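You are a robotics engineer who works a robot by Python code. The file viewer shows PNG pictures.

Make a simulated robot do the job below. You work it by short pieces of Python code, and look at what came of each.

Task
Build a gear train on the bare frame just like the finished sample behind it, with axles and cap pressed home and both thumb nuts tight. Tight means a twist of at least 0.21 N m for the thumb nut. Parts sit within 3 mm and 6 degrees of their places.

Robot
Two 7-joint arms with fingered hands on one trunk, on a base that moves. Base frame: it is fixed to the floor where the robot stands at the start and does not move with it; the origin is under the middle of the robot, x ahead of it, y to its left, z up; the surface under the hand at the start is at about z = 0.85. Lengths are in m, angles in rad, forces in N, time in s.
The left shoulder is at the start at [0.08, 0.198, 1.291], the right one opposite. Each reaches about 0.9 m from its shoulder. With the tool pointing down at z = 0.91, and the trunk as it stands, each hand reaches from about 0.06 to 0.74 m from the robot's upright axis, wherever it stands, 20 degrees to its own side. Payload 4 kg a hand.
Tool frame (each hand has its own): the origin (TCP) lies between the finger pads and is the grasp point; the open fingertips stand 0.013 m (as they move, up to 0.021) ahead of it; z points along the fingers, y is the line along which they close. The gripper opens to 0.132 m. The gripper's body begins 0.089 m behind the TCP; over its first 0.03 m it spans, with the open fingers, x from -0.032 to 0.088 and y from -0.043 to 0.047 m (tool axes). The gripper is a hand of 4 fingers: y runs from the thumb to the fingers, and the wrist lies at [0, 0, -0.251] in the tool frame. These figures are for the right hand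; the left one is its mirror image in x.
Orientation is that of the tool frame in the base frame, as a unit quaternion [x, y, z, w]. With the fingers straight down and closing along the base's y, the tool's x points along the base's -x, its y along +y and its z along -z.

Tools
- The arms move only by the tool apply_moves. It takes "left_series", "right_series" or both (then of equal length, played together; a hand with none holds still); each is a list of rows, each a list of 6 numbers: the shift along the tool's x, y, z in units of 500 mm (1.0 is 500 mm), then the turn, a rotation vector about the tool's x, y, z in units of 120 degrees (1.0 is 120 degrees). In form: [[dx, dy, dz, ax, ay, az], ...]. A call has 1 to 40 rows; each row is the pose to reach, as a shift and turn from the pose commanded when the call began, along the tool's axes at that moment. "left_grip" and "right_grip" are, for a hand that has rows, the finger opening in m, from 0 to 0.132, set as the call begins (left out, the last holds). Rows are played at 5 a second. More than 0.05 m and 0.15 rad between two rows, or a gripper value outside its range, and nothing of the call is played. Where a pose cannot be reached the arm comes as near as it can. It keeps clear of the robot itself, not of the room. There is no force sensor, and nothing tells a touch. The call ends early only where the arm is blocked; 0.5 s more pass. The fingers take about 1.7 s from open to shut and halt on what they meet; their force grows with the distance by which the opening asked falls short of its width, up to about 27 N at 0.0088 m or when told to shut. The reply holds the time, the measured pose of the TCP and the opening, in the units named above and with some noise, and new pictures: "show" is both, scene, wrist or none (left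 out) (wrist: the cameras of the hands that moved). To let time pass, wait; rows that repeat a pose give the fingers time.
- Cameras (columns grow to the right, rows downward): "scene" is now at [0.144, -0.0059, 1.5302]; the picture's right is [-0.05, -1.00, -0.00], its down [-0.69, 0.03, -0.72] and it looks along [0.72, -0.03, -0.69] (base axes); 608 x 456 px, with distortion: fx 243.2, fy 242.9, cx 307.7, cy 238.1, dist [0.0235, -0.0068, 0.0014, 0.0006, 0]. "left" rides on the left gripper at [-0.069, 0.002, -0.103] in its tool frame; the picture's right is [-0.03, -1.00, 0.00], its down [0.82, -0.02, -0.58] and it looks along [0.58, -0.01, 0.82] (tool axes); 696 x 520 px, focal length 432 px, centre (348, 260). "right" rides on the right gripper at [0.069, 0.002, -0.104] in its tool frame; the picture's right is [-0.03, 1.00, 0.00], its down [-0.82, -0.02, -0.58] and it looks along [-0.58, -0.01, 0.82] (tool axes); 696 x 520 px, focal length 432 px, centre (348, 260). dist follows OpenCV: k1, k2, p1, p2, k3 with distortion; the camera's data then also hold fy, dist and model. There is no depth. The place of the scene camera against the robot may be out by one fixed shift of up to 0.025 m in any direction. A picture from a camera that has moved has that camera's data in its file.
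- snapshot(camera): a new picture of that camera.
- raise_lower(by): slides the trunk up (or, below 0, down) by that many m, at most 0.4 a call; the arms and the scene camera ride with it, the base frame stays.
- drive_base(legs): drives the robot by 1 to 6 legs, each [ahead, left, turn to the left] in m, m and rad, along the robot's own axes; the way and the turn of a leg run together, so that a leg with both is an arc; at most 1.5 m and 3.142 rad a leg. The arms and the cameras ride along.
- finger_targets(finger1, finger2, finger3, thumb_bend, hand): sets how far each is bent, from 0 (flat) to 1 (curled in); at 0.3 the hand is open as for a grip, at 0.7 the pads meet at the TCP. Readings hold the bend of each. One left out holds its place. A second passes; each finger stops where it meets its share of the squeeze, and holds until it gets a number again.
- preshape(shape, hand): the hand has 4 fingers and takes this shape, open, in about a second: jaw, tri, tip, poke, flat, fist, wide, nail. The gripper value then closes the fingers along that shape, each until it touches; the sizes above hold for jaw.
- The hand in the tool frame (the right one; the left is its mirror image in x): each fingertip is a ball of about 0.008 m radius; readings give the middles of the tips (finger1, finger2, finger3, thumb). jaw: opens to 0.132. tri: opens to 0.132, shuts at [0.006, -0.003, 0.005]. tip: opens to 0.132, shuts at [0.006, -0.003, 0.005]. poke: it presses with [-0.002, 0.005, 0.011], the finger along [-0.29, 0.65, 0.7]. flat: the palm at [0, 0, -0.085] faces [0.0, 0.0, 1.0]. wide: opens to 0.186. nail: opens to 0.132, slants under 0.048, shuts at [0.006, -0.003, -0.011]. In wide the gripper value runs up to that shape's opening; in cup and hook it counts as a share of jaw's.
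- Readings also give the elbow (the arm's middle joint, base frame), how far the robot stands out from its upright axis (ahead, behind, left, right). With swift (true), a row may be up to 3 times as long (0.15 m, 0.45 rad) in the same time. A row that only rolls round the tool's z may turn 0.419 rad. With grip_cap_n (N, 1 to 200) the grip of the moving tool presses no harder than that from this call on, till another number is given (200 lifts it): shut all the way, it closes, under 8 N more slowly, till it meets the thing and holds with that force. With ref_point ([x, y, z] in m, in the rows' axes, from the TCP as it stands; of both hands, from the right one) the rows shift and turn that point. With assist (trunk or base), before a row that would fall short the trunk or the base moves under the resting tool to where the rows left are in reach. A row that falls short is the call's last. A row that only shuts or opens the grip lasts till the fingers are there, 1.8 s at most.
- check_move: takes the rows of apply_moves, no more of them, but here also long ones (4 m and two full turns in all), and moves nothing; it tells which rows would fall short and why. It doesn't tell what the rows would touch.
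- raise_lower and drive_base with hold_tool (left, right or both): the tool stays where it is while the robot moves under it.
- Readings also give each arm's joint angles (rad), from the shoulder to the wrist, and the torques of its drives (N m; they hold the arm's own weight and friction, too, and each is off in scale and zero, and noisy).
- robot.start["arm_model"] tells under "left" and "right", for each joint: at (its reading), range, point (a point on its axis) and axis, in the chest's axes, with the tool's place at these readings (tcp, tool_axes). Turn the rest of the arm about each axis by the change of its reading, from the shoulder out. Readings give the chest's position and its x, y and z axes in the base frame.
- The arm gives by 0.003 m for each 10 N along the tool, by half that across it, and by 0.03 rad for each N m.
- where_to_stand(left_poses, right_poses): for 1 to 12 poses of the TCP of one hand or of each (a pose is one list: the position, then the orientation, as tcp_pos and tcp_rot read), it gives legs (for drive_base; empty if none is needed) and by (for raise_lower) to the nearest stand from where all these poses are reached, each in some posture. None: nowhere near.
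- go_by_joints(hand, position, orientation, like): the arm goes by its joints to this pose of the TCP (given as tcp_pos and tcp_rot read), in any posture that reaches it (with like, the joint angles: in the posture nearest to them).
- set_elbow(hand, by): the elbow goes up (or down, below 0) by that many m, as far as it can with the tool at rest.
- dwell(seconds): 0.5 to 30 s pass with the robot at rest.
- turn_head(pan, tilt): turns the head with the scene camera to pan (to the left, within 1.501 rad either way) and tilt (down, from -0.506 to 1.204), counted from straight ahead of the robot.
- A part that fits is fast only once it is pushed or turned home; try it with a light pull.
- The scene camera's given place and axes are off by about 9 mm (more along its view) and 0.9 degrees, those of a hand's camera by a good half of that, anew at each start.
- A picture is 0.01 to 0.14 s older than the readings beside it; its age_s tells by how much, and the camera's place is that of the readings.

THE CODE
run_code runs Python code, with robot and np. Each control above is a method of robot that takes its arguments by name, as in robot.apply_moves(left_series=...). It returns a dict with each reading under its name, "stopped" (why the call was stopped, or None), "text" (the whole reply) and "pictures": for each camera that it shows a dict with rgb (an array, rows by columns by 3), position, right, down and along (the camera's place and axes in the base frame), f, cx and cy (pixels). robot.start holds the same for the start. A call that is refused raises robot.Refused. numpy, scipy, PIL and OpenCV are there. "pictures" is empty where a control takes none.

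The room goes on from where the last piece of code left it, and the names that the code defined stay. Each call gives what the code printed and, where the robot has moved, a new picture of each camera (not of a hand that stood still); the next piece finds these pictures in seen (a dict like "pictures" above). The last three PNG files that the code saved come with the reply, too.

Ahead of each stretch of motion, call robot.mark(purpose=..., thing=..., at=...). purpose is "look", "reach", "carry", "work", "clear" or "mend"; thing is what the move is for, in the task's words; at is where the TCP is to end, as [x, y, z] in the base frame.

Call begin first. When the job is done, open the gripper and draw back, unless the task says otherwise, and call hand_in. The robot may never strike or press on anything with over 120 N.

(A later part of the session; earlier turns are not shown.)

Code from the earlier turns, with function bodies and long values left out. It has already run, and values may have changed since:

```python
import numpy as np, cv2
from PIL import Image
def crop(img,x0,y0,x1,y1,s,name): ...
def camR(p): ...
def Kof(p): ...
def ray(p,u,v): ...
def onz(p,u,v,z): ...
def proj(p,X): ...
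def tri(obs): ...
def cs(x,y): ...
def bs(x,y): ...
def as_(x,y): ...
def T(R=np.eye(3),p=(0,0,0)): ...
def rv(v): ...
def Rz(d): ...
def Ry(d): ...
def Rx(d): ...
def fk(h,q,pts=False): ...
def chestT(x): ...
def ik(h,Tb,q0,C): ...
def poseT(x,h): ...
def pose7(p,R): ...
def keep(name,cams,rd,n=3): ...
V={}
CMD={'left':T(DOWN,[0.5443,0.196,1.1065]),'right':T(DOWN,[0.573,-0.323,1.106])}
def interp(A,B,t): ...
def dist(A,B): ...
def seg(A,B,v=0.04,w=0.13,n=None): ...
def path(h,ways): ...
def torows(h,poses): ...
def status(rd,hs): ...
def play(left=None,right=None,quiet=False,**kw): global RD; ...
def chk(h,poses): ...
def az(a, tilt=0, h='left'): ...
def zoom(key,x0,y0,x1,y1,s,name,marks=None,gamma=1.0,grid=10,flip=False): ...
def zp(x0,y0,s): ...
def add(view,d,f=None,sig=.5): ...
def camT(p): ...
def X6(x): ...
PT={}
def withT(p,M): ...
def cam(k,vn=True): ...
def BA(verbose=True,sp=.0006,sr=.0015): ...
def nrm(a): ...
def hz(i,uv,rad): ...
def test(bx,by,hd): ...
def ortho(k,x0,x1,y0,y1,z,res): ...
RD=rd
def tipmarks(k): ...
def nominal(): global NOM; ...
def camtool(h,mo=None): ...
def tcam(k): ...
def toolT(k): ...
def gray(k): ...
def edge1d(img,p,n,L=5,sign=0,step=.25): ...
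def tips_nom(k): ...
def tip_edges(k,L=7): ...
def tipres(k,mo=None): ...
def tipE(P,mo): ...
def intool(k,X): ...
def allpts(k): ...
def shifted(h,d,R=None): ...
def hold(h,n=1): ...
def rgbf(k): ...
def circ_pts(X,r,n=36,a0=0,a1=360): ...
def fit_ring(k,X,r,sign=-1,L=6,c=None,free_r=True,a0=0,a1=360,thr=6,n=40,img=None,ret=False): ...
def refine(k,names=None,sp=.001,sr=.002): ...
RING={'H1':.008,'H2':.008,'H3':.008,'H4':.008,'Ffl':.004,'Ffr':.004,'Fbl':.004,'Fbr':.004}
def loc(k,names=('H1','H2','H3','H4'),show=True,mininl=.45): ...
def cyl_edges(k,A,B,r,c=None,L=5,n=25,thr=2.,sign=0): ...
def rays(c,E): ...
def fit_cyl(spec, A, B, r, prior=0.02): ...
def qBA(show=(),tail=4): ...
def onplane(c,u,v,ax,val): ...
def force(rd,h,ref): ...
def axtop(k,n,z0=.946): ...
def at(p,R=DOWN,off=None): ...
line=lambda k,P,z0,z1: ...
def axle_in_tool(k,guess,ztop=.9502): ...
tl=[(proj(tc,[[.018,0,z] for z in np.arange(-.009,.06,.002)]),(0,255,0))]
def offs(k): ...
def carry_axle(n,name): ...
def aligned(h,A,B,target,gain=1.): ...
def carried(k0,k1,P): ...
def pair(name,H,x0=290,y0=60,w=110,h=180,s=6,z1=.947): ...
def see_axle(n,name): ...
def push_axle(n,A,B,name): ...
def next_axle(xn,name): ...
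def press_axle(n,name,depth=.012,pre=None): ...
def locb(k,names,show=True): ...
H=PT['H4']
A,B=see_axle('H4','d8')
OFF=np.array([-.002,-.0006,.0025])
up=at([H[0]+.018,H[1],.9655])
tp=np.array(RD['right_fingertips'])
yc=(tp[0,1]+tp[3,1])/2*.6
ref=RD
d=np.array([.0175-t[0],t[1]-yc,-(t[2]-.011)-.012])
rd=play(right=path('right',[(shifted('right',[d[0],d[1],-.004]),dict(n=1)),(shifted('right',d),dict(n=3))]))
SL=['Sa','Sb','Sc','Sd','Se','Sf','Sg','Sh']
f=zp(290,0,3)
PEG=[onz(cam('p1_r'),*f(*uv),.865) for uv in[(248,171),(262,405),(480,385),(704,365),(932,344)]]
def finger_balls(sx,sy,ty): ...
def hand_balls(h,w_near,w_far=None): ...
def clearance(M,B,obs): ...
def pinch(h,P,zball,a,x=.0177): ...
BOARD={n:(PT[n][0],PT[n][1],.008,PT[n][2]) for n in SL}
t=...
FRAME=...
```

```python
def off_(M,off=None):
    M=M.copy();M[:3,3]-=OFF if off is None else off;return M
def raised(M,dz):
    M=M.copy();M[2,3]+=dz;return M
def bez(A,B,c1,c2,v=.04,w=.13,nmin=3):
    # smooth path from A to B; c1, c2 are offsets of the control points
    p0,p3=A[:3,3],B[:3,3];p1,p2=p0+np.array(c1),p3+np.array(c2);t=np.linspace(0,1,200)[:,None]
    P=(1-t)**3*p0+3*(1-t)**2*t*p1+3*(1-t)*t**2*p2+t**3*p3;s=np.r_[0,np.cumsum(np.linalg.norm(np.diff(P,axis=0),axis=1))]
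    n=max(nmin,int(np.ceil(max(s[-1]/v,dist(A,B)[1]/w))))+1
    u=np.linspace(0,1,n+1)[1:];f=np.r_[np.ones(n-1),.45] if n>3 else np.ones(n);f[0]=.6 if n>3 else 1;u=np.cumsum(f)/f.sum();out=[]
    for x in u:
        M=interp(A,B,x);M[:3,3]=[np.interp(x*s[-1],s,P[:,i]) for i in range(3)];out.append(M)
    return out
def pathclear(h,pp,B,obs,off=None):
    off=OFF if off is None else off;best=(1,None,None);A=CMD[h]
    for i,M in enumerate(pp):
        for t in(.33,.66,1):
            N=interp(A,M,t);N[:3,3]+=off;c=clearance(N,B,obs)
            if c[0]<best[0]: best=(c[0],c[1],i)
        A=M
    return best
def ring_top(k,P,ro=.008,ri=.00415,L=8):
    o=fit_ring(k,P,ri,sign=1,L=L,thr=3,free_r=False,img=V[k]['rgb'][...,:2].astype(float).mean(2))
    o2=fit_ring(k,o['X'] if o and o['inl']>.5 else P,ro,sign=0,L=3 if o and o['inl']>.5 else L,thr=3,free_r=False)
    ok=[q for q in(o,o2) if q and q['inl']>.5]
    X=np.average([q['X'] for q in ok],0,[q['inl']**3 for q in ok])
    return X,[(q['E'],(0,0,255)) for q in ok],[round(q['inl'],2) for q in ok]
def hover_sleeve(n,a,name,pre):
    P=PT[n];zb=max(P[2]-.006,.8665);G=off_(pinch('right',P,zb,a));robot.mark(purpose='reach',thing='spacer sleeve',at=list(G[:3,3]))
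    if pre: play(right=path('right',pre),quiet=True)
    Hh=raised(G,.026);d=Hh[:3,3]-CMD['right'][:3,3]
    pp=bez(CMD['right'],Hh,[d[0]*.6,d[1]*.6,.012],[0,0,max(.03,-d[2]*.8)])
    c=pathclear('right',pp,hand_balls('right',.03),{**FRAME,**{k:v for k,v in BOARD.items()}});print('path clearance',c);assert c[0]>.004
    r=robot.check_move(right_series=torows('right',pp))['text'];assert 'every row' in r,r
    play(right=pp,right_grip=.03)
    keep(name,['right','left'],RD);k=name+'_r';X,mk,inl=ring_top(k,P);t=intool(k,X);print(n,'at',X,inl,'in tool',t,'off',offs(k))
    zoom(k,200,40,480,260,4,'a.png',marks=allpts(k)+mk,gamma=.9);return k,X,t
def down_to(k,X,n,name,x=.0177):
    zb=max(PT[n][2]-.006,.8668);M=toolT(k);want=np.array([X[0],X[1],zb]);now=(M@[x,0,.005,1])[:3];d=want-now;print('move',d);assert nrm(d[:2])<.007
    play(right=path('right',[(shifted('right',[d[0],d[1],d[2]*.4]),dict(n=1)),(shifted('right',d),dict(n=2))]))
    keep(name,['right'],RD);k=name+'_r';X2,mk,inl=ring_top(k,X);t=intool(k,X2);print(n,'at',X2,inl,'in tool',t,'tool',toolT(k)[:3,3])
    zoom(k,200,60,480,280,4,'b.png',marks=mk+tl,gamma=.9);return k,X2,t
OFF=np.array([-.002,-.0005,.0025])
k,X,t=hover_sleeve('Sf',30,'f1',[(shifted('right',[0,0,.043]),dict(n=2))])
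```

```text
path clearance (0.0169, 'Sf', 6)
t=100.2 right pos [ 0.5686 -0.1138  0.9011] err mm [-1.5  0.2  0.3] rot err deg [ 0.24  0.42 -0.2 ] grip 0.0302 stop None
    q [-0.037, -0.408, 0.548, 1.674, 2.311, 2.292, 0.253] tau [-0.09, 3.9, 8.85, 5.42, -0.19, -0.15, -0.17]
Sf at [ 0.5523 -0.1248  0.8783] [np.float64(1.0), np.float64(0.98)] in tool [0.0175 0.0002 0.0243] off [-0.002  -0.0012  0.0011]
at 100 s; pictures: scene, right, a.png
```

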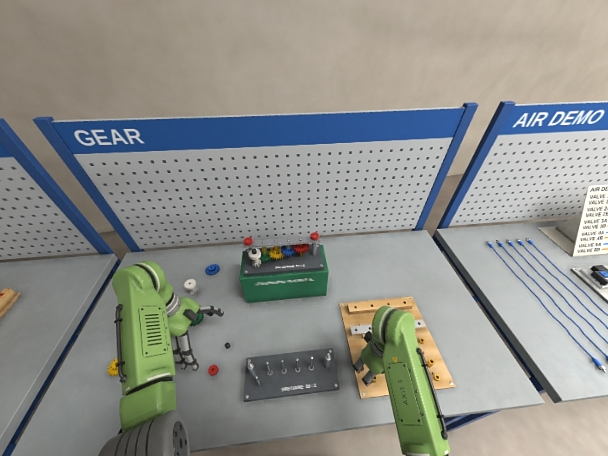

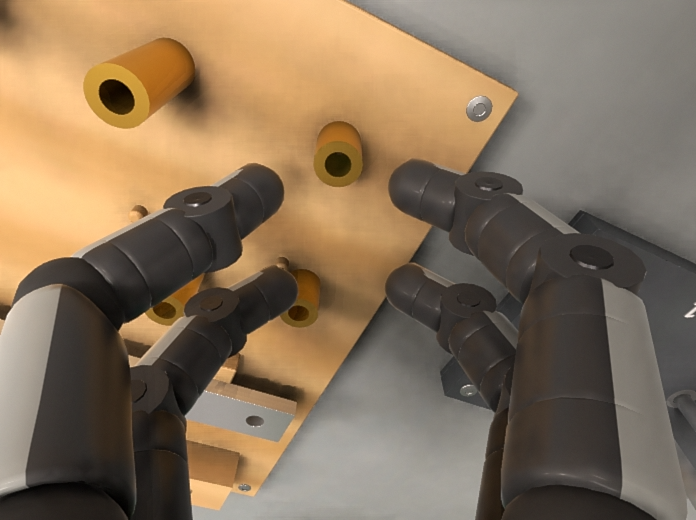

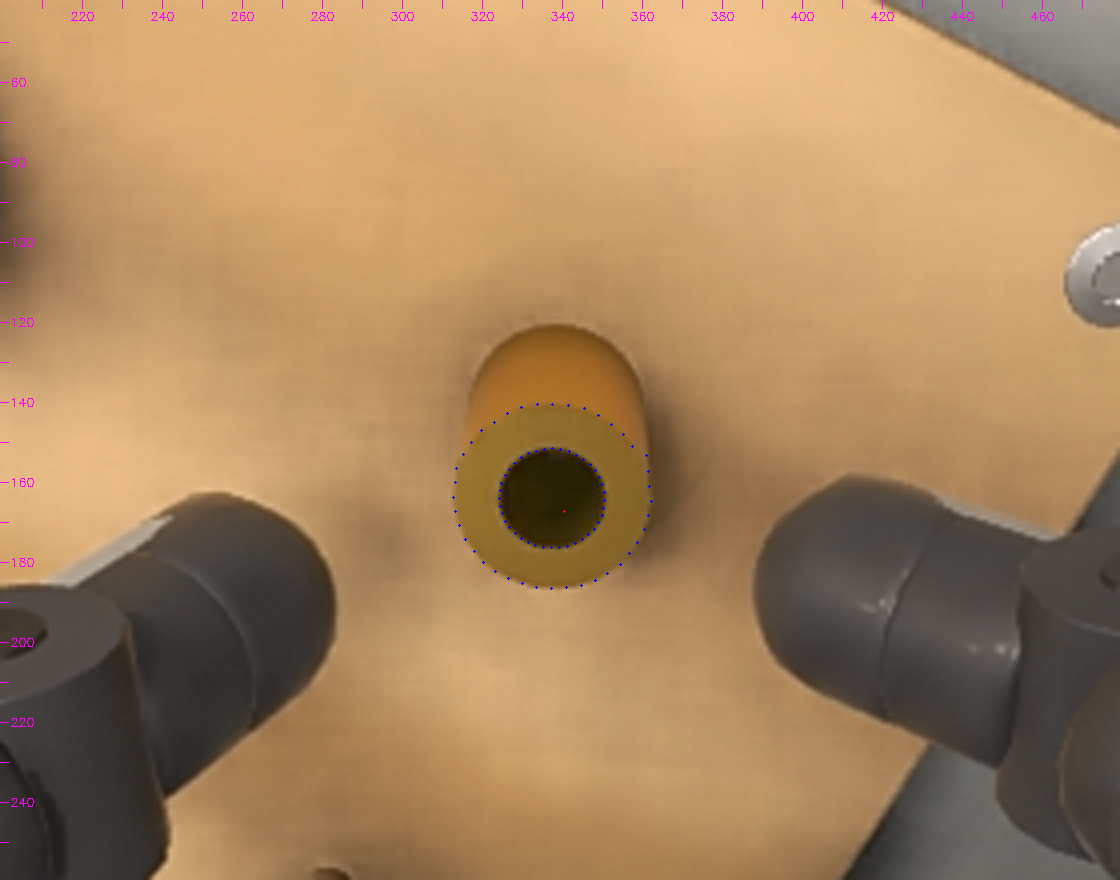

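```python
k,X,t=down_to(k,X,'Sf','f2')
def close_on(X,t,name,cap=7,x=.0177):
    M=CMD['right'];d=M[:3,:3]@np.array([t[0]-x,t[1]*.7,0]);assert nrm(d)<.003,d
    if abs(t[0]-x)>.0012: play(right=[shifted('right',d)],quiet=True)
    rd=play(right=hold('right',1),right_grip=0.0,grip_cap_n=cap);print(rd['right_fingertips'])
    keep(name,['right'],RD);k=name+'_r';X2,mk,inl=ring_top(k,X);t=intool(k,X2);print('held',X2,inl,'in tool',t)
    zoom(k,200,60,480,280,4,'c.png',marks=mk+tl,gamma=.9);return k,X2,t
k,X,t=close_on(X,t,'f3')
```

```text
move [-0.0001  0.0003 -0.0253]
t=101.1 right pos [ 0.5683 -0.1151  0.8776] err mm [-1.7 -1.4  2.1] rot err deg [ 0.11  0.03 -0.23] grip 0.0302 stop None
    q [-0.04, -0.382, 0.475, 1.653, 2.386, 2.168, 0.333] tau [0.63, 4.01, 8.61, 5.22, 0.01, -0.22, -0.21]
Sf at [ 0.5526 -0.123   0.8783] [np.float64(1.0), np.float64(1.0)] in tool [ 0.0177 -0.0003 -0.0005] tool [ 0.5679 -0.1139  0.8779]
t=102.4 right pos [ 0.5681 -0.115   0.8777] err mm [-1.9 -1.3  2.2] rot err deg [ 0.11  0.03 -0.23] grip 0.008 stop None
    q [-0.04, -0.384, 0.475, 1.655, 2.386, 2.168, 0.335] tau [0.6, 4.66, 8.34, 4.93, -0.08, -0.13, -0.17]
[[0.0175, 0.0144, 0.0059], [-0.0178, 0.0065, 0.0059], [-0.0179, -0.0074, 0.0058], [0.0191, -0.0165, 0.0044]]
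held [ 0.5529 -0.1232  0.8783] [np.float64(1.0), np.float64(1.0)] in tool [ 0.0175 -0.0008 -0.0004]
at 102 s; pictures: scene, right, b.png, c.png
```

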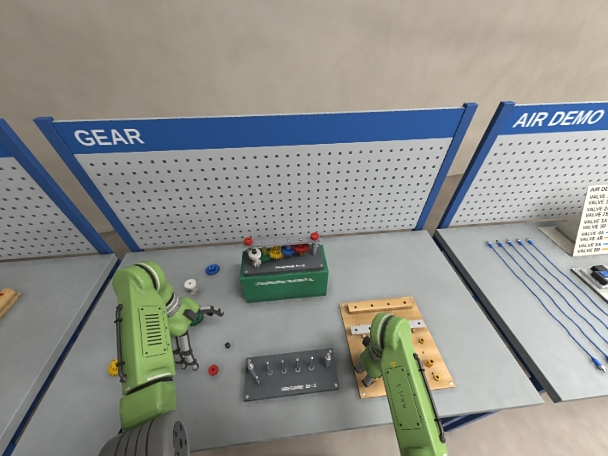

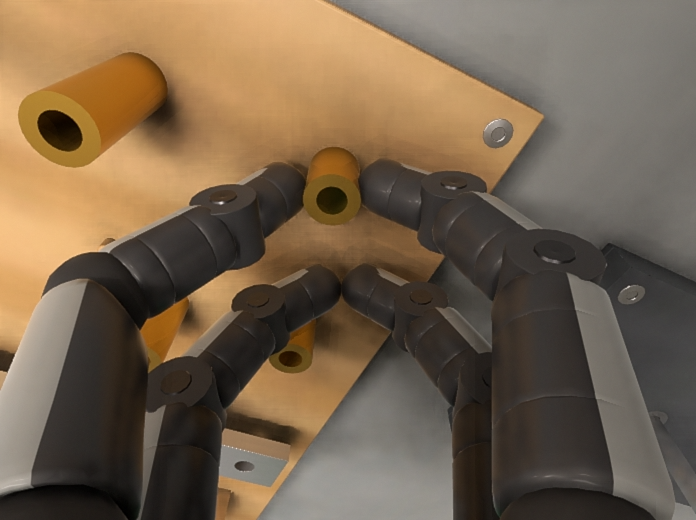

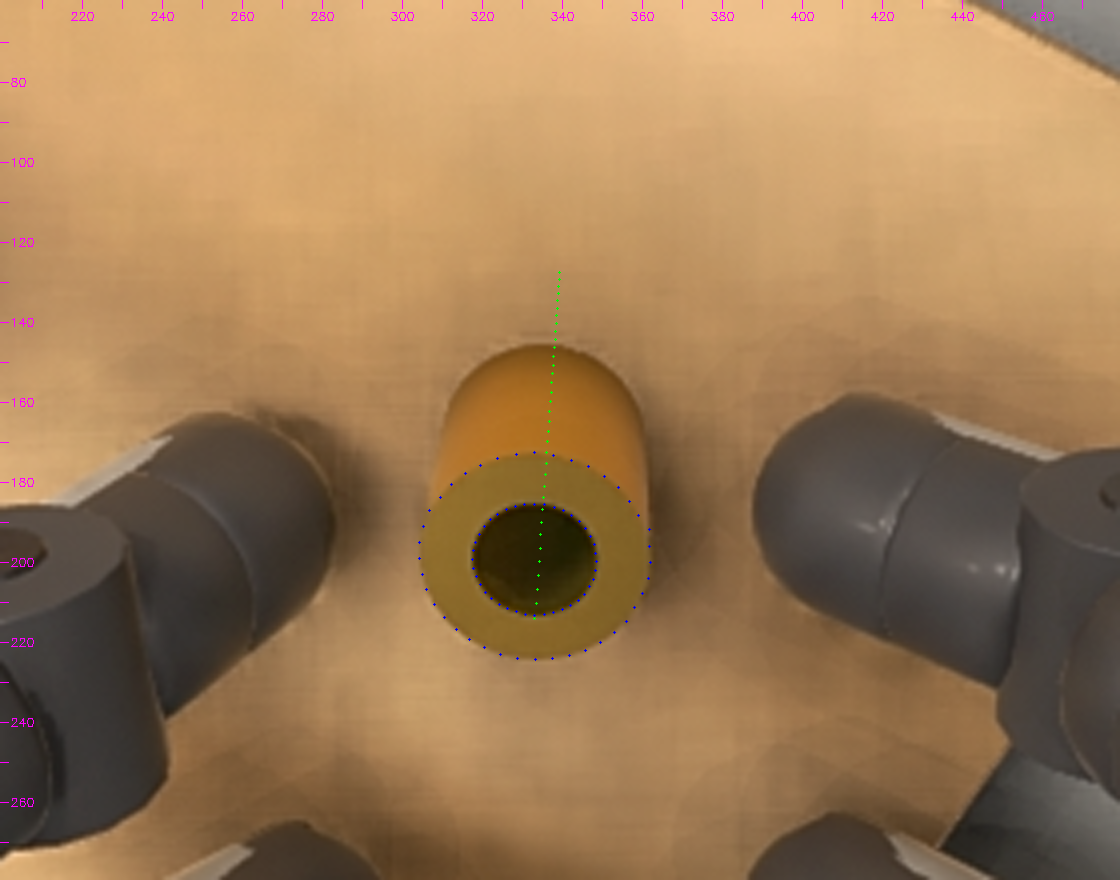

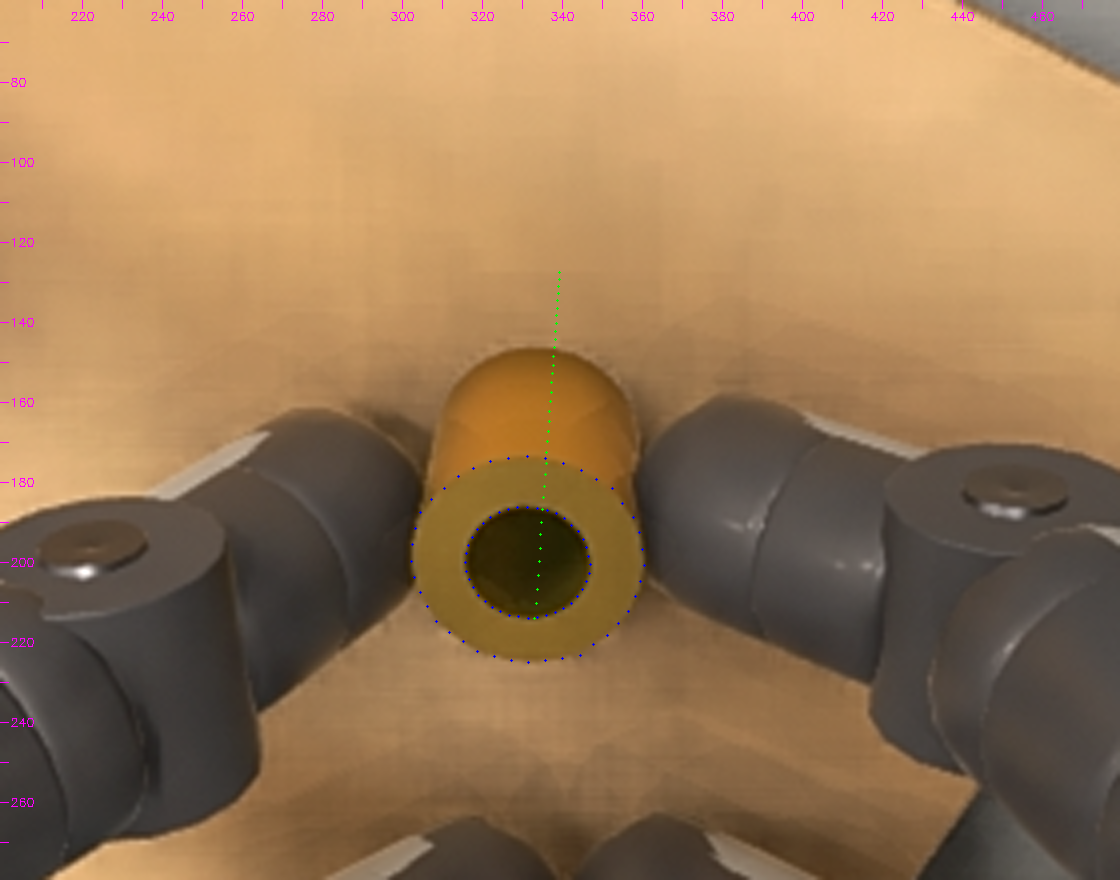

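```python
loc('f1_l',tuple(RING),show=False)
TOP={}
for n in('H1','H2','H3','H4'):
    A,B,ED=fit_cyl([('f1_l',.875,.94)],PT[n],np.r_[PT[n][:2],.947],.00375,prior=.05)
    o=fit_ring('e4_r',np.r_[PT[n][:2],.9457],.00375,sign=0,L=5,thr=3,free_r=False) if n in('H2','H3') else fit_ring('d7_r',np.r_[PT[n][:2],.9457],.00375,sign=0,L=5,thr=3,free_r=False) if n=='H1' else None
    print(n,'left view dx',np.round((B-PT[n])[:2]*1000,2),'right view',o and (np.round((o['X']-PT[n])[:2]*1000,2),o['inl']))
    TOP[n]=np.r_[PT[n][:2],.947]
HELD=dict(t=t,L=.02)
def carry_sleeve(sn,n,a,name,gap=.007):
    L=HELD['L'];t=HELD['t'];BOARD.pop(sn,None);R=az(a,h='right');bot=np.array([t[0],t[1],t[2]+L])
    G=off_(T(R,TOP[n]+[0,0,gap]-R@bot));robot.mark(purpose='carry',thing='spacer sleeve',at=list(G[:3,3]+[0,0,-.06]))
    U=shifted('right',[0,0,.016]);d=G[:3,3]-U[:3,3]
    pp=path('right',[(U,dict(n=2))])+bez(U,G,[0,0,d[2]+.05],[-d[0]*.15,-d[1]*.15,.04])
    Bs=np.vstack([hand_balls('right',.015,0),[[t[0],t[1],z,.008] for z in np.arange(t[2],t[2]+L-.003,.004)]])
    c=pathclear('right',pp[2:-1],Bs,{**FRAME,**BOARD});print('path clearance',c);assert c[0]>.003
    r=robot.check_move(right_series=torows('right',pp))['text'];assert 'every row' in r,r
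    rd=play(right=pp);print(rd['right_fingertips'])
    return see_sleeve(n,name)
def see_sleeve(n,name,views=('right','left')):
    keep(name,list(views),RD);kr,kl=name+'_r',name+'_l';loc(kr,('H1','H2','H3','H4'),show=False)
    if 'left' in views: loc(kl,tuple(RING),show=False)
    M=toolT(kr);L=HELD['L'];t=HELD['t'];P=(M@np.r_[t,1])[:3]
    B,mk,inl=ring_top(kr,P,L=6);dv=-M[:3,2];A0=B-dv*L
    cr=cam(kr);a0=np.degrees(np.arctan2(*(cr['position']-A0)[1::-1]))
    o=fit_ring(kr,A0,.008,sign=0,L=4,thr=3,free_r=False,a0=a0-62,a1=a0+62,n=24)
    A=o['X'] if o and o['inl']>.6 else A0
    if o: mk.append((o['E'],(0,255,0)))
    print('tool',M[:3,3],'off',offs(kr),'top in tool',intool(kr,B),inl,o and o['inl']);print('bottom err mm',(A-TOP[n])*1000,'lean',np.round(np.degrees((B-A)[:2]/L),2))
    ims=[zoom(kr,270,80,410,250,6,None,marks=mk+[line(kr,PT[n],.867,.947)],gamma=.8)]
    if 'left' in views:
        cl=cam(kl);u=proj(cl,A)[0].astype(int);v0=min(u[1]-70,520-170)
        ims.append(zoom(kl,u[0]-50,v0,u[0]+50,v0+170,6,None,marks=[line(kl,PT[n],.867,.947),(proj(cl,circ_pts(A,.008,24)),(255,0,255)),(proj(cl,circ_pts(B,.008,24)),(255,0,255))]))
    Image.fromarray(np.hstack(ims)).save('a.png');return A,B
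A,B=carry_sleeve('Sf','H2',30,'f4')
```

```text
cyl [0.5829 0.1789 0.8663] [0.5833 0.1802 0.947 ] r [3.81] inl 0.84 lean deg [0.27 0.88]
H1 left view dx [0.35 0.88] right view None
cyl [0.5875 0.1383 0.8663] [0.5875 0.138  0.947 ] r [4.73] inl 0.82 lean deg [-0.  -0.2]
H2 left view dx [ 2.02 -0.32] right view (array([0.04, 0.47]), np.float64(0.975))
cyl [0.5884 0.099  0.8663] [0.5881 0.0964 0.947 ] r [3.73] inl 0.88 lean deg [-0.25 -1.83]
H3 left view dx [-0.01 -1.05] right view (array([-0.15,  0.23]), np.float64(1.0))
cyl [0.5925 0.0573 0.8664] [0.5909 0.0561 0.947 ] r [4.13] inl 0.7 lean deg [-1.2  -0.84]
H4 left view dx [ 0.27 -0.49] right view None
path clearance (0.0143, 'H2', 8)
t=105.5 right pos [0.5998 0.148  0.9724] err mm [-2.4 -0.3  1.3] rot err deg [-0.14  0.08 -0.23] grip 0.008 stop None
    q [-0.7, 0.073, 0.475, 1.422, 2.089, 2.585, 0.698] tau [0.97, 10.66, 10.67, 5.07, 0.03, -0.13, -0.16]
[[0.018, 0.0121, 0.0051], [-0.0178, 0.0061, 0.004], [-0.0181, -0.006, 0.0041], [0.0184, -0.0144, 0.0056]]
tool [0.5989 0.1476 0.9731] off [-0.003  -0.0005  0.0017] top in tool [ 0.0171 -0.0014 -0.0004] [np.float64(1.0), np.float64(0.95)] 1.0
bottom err mm [-1.1429 -0.1288  6.4261] lean [ 0.87 -0.89]
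at 105 s; pictures: scene, right, a.png
```

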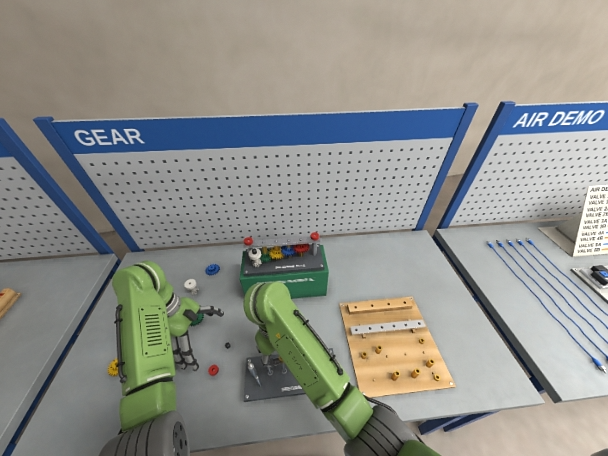

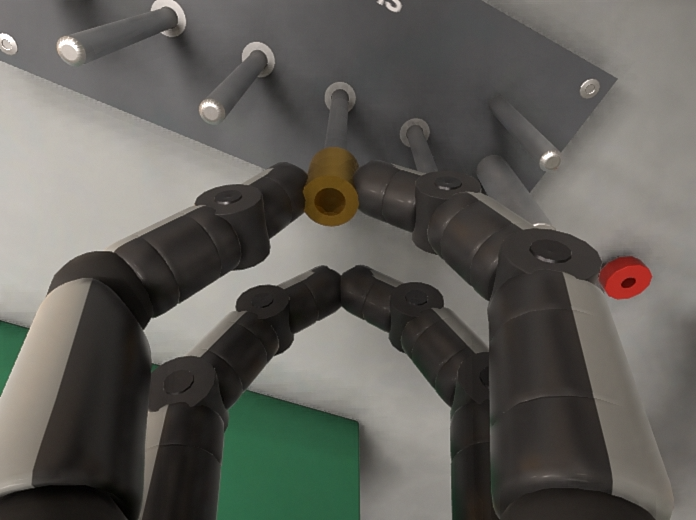

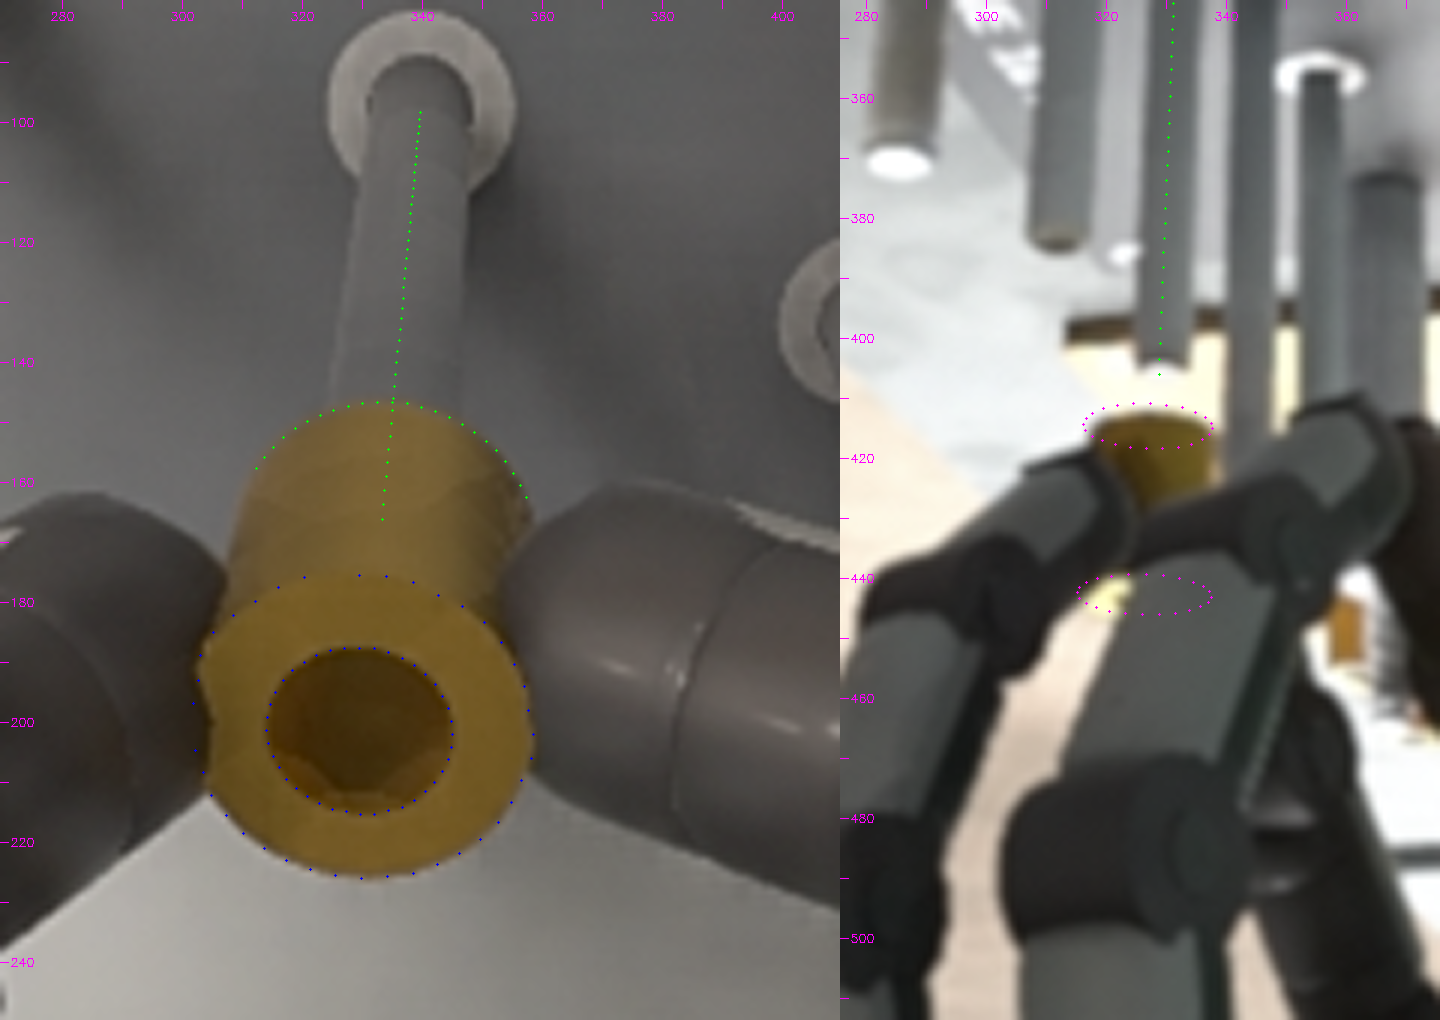

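```python
TOP['H2']+=[0,.0004,0]
def thread(n,A,name,depth=.009,gain=.85):
    e=TOP[n]-A;ref=RD
    G=shifted('right',[e[0]*gain,e[1]*gain,e[2]+.002]);G2=raised(G,-depth-.002)
    rd=play(right=path('right',[(G,dict(n=2)),(G2,dict(n=3))]));F=force(rd,'right',ref);print('F',F,rd['right_fingertips'])
    return see_sleeve(n,name)+(F,)
A,B,F=thread('H2',A,'f5')
```

```text
t=106.8 right pos [0.6015 0.1481 0.9577] err mm [-1.7 -0.7  2. ] rot err deg [-0.14  0.08 -0.23] grip 0.008 stop None
    q [-0.698, 0.094, 0.414, 1.426, 2.154, 2.505, 0.761] tau [0.32, 10.72, 11.04, 5.11, -0.06, -0.21, -0.18]
F [ 0.2718 -0.9828 -0.0637] [[0.018, 0.0121, 0.0051], [-0.0178, 0.0061, 0.004], [-0.0181, -0.006, 0.0041], [0.0184, -0.0144, 0.0056]]
tool [0.6007 0.148  0.9579] off [-0.0022 -0.0007  0.0021] top in tool [ 0.0171 -0.0013 -0.0004] [np.float64(1.0), np.float64(0.9)] 1.0
bottom err mm [ 0.3618 -0.2747 -8.7437] lean [ 1.94 -0.4 ]
at 107 s; pictures: scene, right, a.png
```

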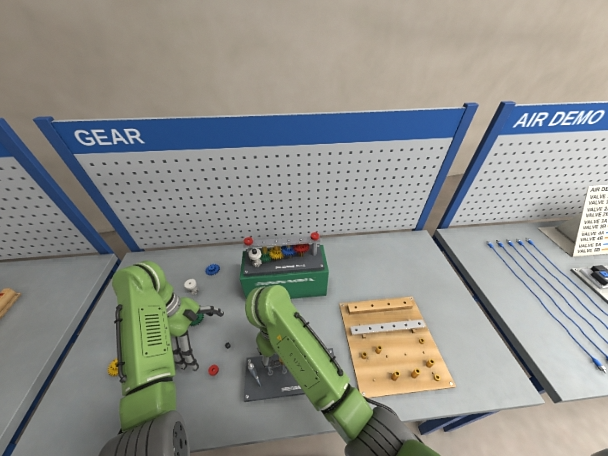

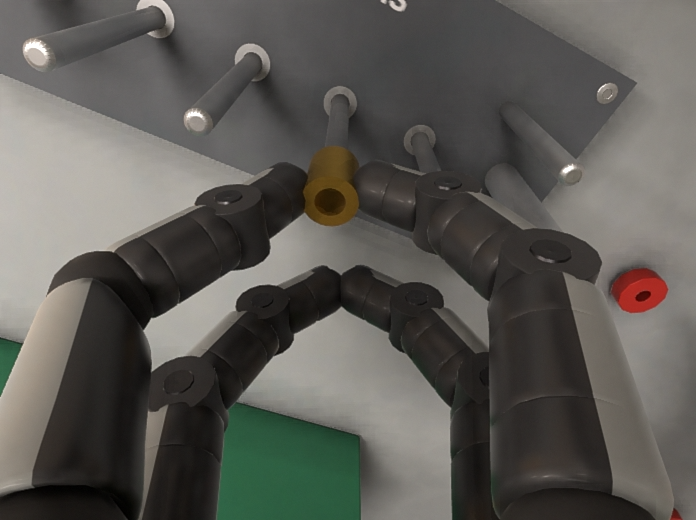

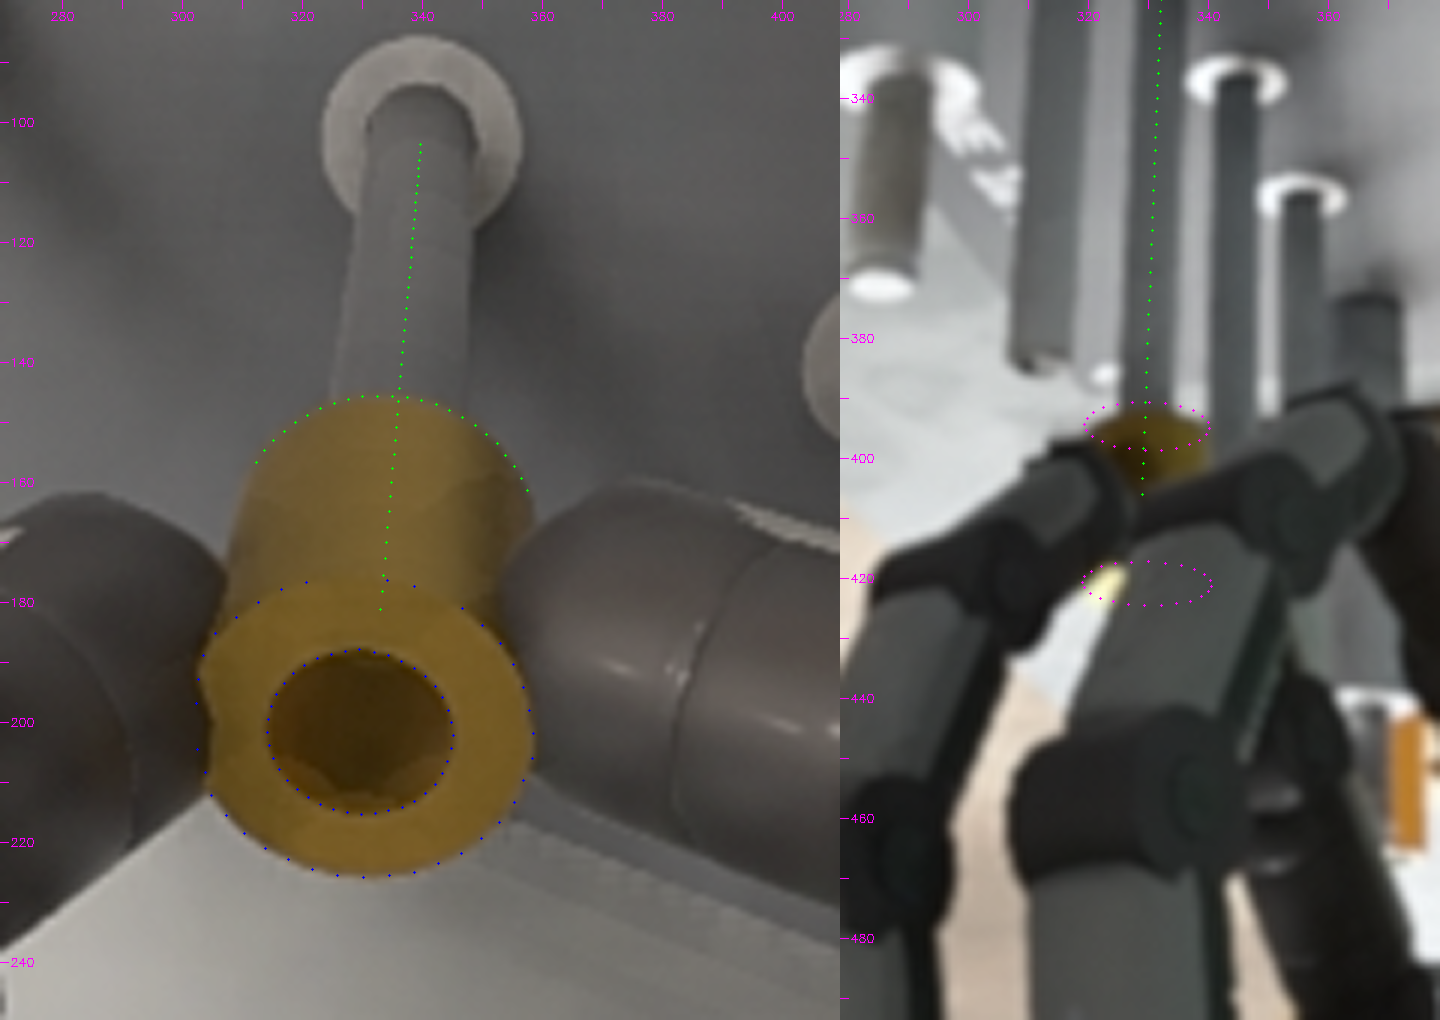

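```python
def slide(n,A,B,zfin,name):
    ref=RD;e=TOP[n]-B;e2=PT[n]-B;dz=zfin+.0012-A[2]
    G1=shifted('right',[e[0]*.7,e[1]*.7,max(-.012,dz*.4)]);G2=shifted('right',[e2[0]*.7,e2[1]*.7,dz])
    rd=play(right=path('right',[(G1,dict(n=1)),(raised(G2,.004),dict(v=.014)),(G2,dict(n=1))]));F=force(rd,'right',ref);print('F',F,rd['right_fingertips'])
    A,B=see_sleeve(n,name);print('bottom above seat mm',(A[2]-zfin)*1000);return A,B,F
A,B,F=slide('H2',A,B,.8668,'f6')
```

```text
t=108.4 right pos [0.6006 0.1474 0.8879] err mm [-1.9 -1.4  2.4] rot err deg [ 0.    0.   -0.23] grip 0.0095 stop None
    q [-0.7, 0.15, 0.223, 1.372, 2.386, 2.166, 0.993] tau [0.82, 10.64, 10.11, 5.46, 0.04, -0.19, -0.11]
F [-0.1144  0.8726  0.1911] [[0.018, 0.0121, 0.0051], [-0.0178, 0.0061, 0.004], [-0.0181, -0.006, 0.0041], [0.0187, -0.0142, 0.0043]]
tool [0.6001 0.1482 0.8878] off [-0.0022 -0.0009  0.0024] top in tool [ 0.0171 -0.0009 -0.0004] [np.float64(0.8)] 1.0
bottom err mm [  0.4144   0.0455 -78.8911] lean [-0.52  0.51]
bottom above seat mm 1.3089018851898393
at 108 s; pictures: scene, right, a.png
```

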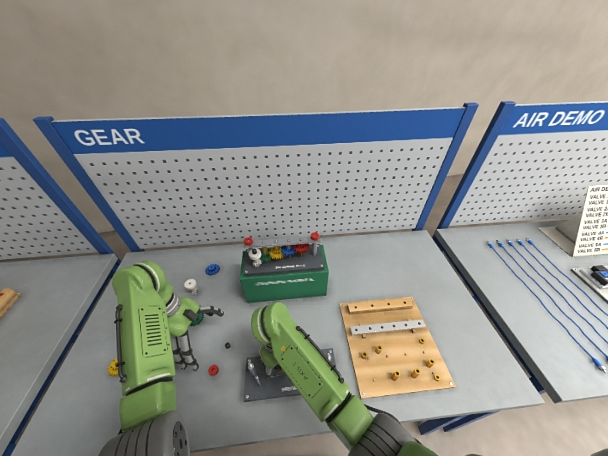

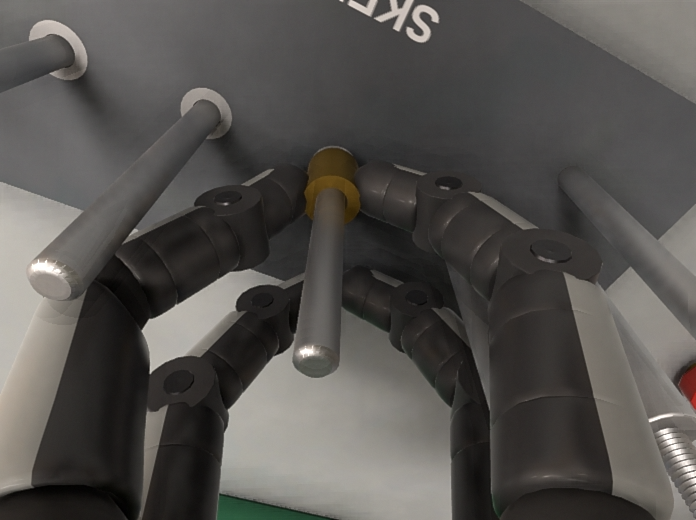

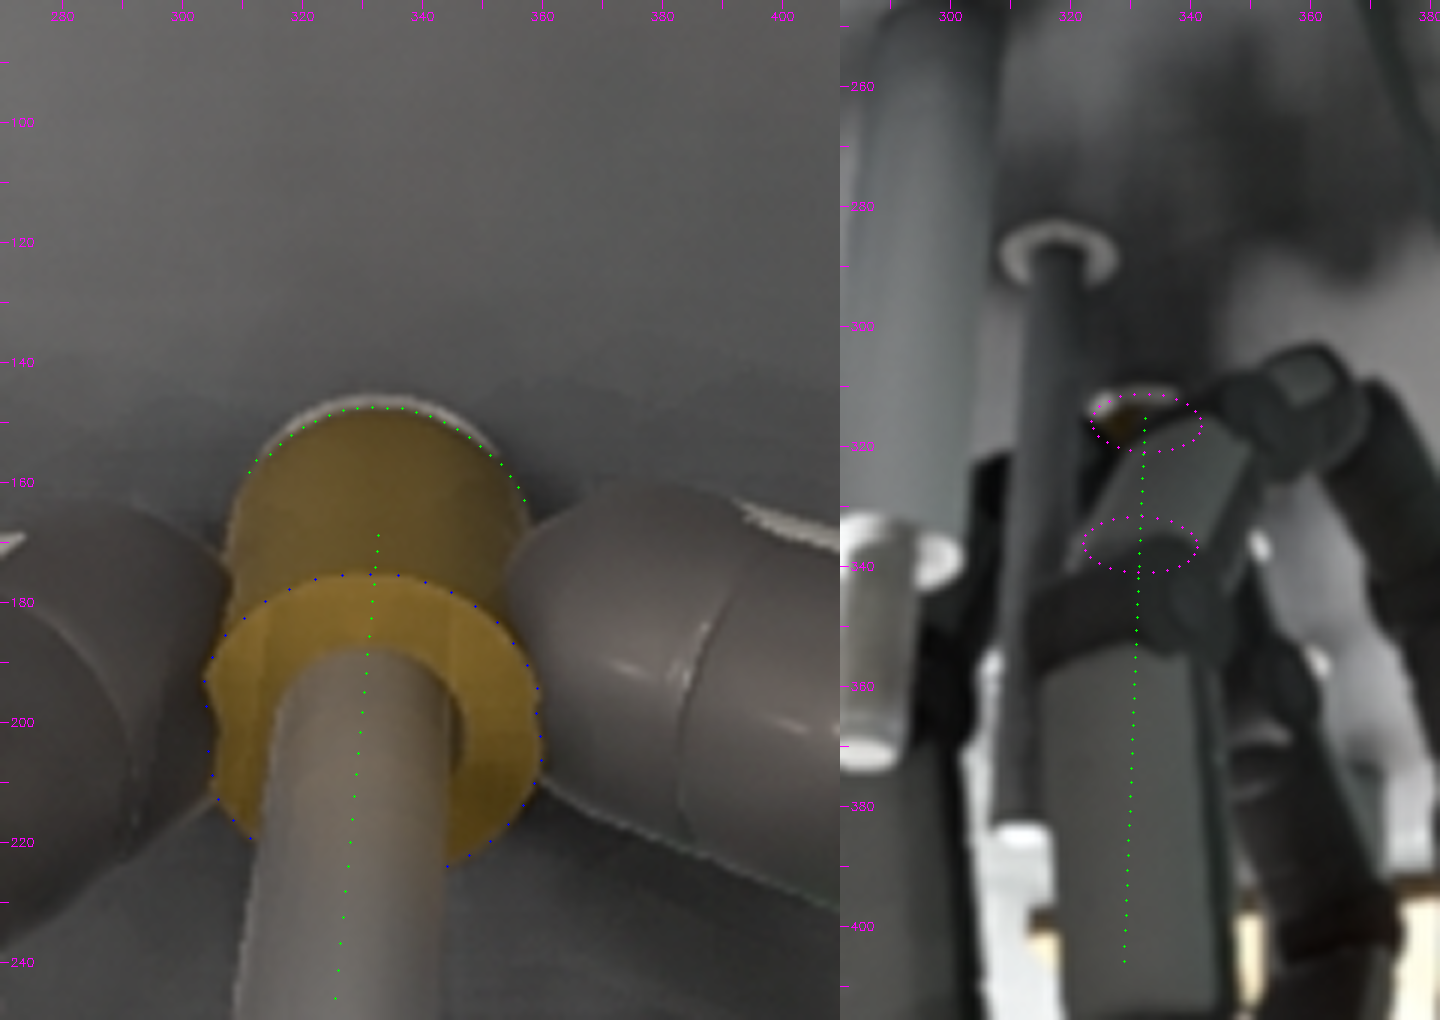

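```python
def release(h='right',w=.024,z=.975,thing='spacer sleeve'):
    G=CMD[h].copy();G[2,3]=max(z,G[2,3]+.02);robot.mark(purpose='clear',thing=thing,at=list(G[:3,3]))
    play(**{h:hold(h,1)+path(h,[(raised(CMD[h],.008),dict(n=1)),(G,dict(v=.03))]),h+'_grip':w},quiet=True)
release()
FRAME['s2']=(*PT['H2'][:2],.008,.887)
OFF=np.array([-.0022,-.0008,.002])
k,X,t=hover_sleeve('Sb',20,'g1',None)
k,X,t=down_to(k,X,'Sb','g2')
loc('g1_l',tuple(RING),show=False);zoom('g1_l',260,260,400,450,5,'c.png')
```

```text
path clearance (0.0091, 'PRst', 3)
t=113.8 right pos [ 0.604  -0.2932  0.9131] err mm [-1.3 -0.   1.9] rot err deg [-0.   -0.    0.15] grip 0.0314 stop None
    q [0.468, -0.171, 0.532, 1.466, 2.299, 2.306, -0.093] tau [0.24, 7.45, 10.19, 5.28, -0.12, -0.2, -0.14]
Sb at [ 0.5861 -0.3012  0.8882] [np.float64(1.0), np.float64(0.98)] in tool [ 0.0178 -0.0001  0.0245] off [-0.0021 -0.001   0.0017]
move [ 0.     -0.0002 -0.0255]
t=114.8 right pos [ 0.603  -0.294   0.8876] err mm [-2.3 -0.6  1.9] rot err deg [0.09 0.13 0.15] grip 0.0314 stop None
    q [0.469, -0.143, 0.463, 1.442, 2.37, 2.196, -0.024] tau [0.76, 7.27, 9.97, 5.35, 0.05, -0.24, -0.13]
Sb at [ 0.5853 -0.301   0.8882] [np.float64(1.0), np.float64(1.0)] in tool [ 0.0175 -0.     -0.0012] tool [ 0.6017 -0.2949  0.887 ]
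at 115 s; pictures: scene, right, a.png, b.png, c.png
```

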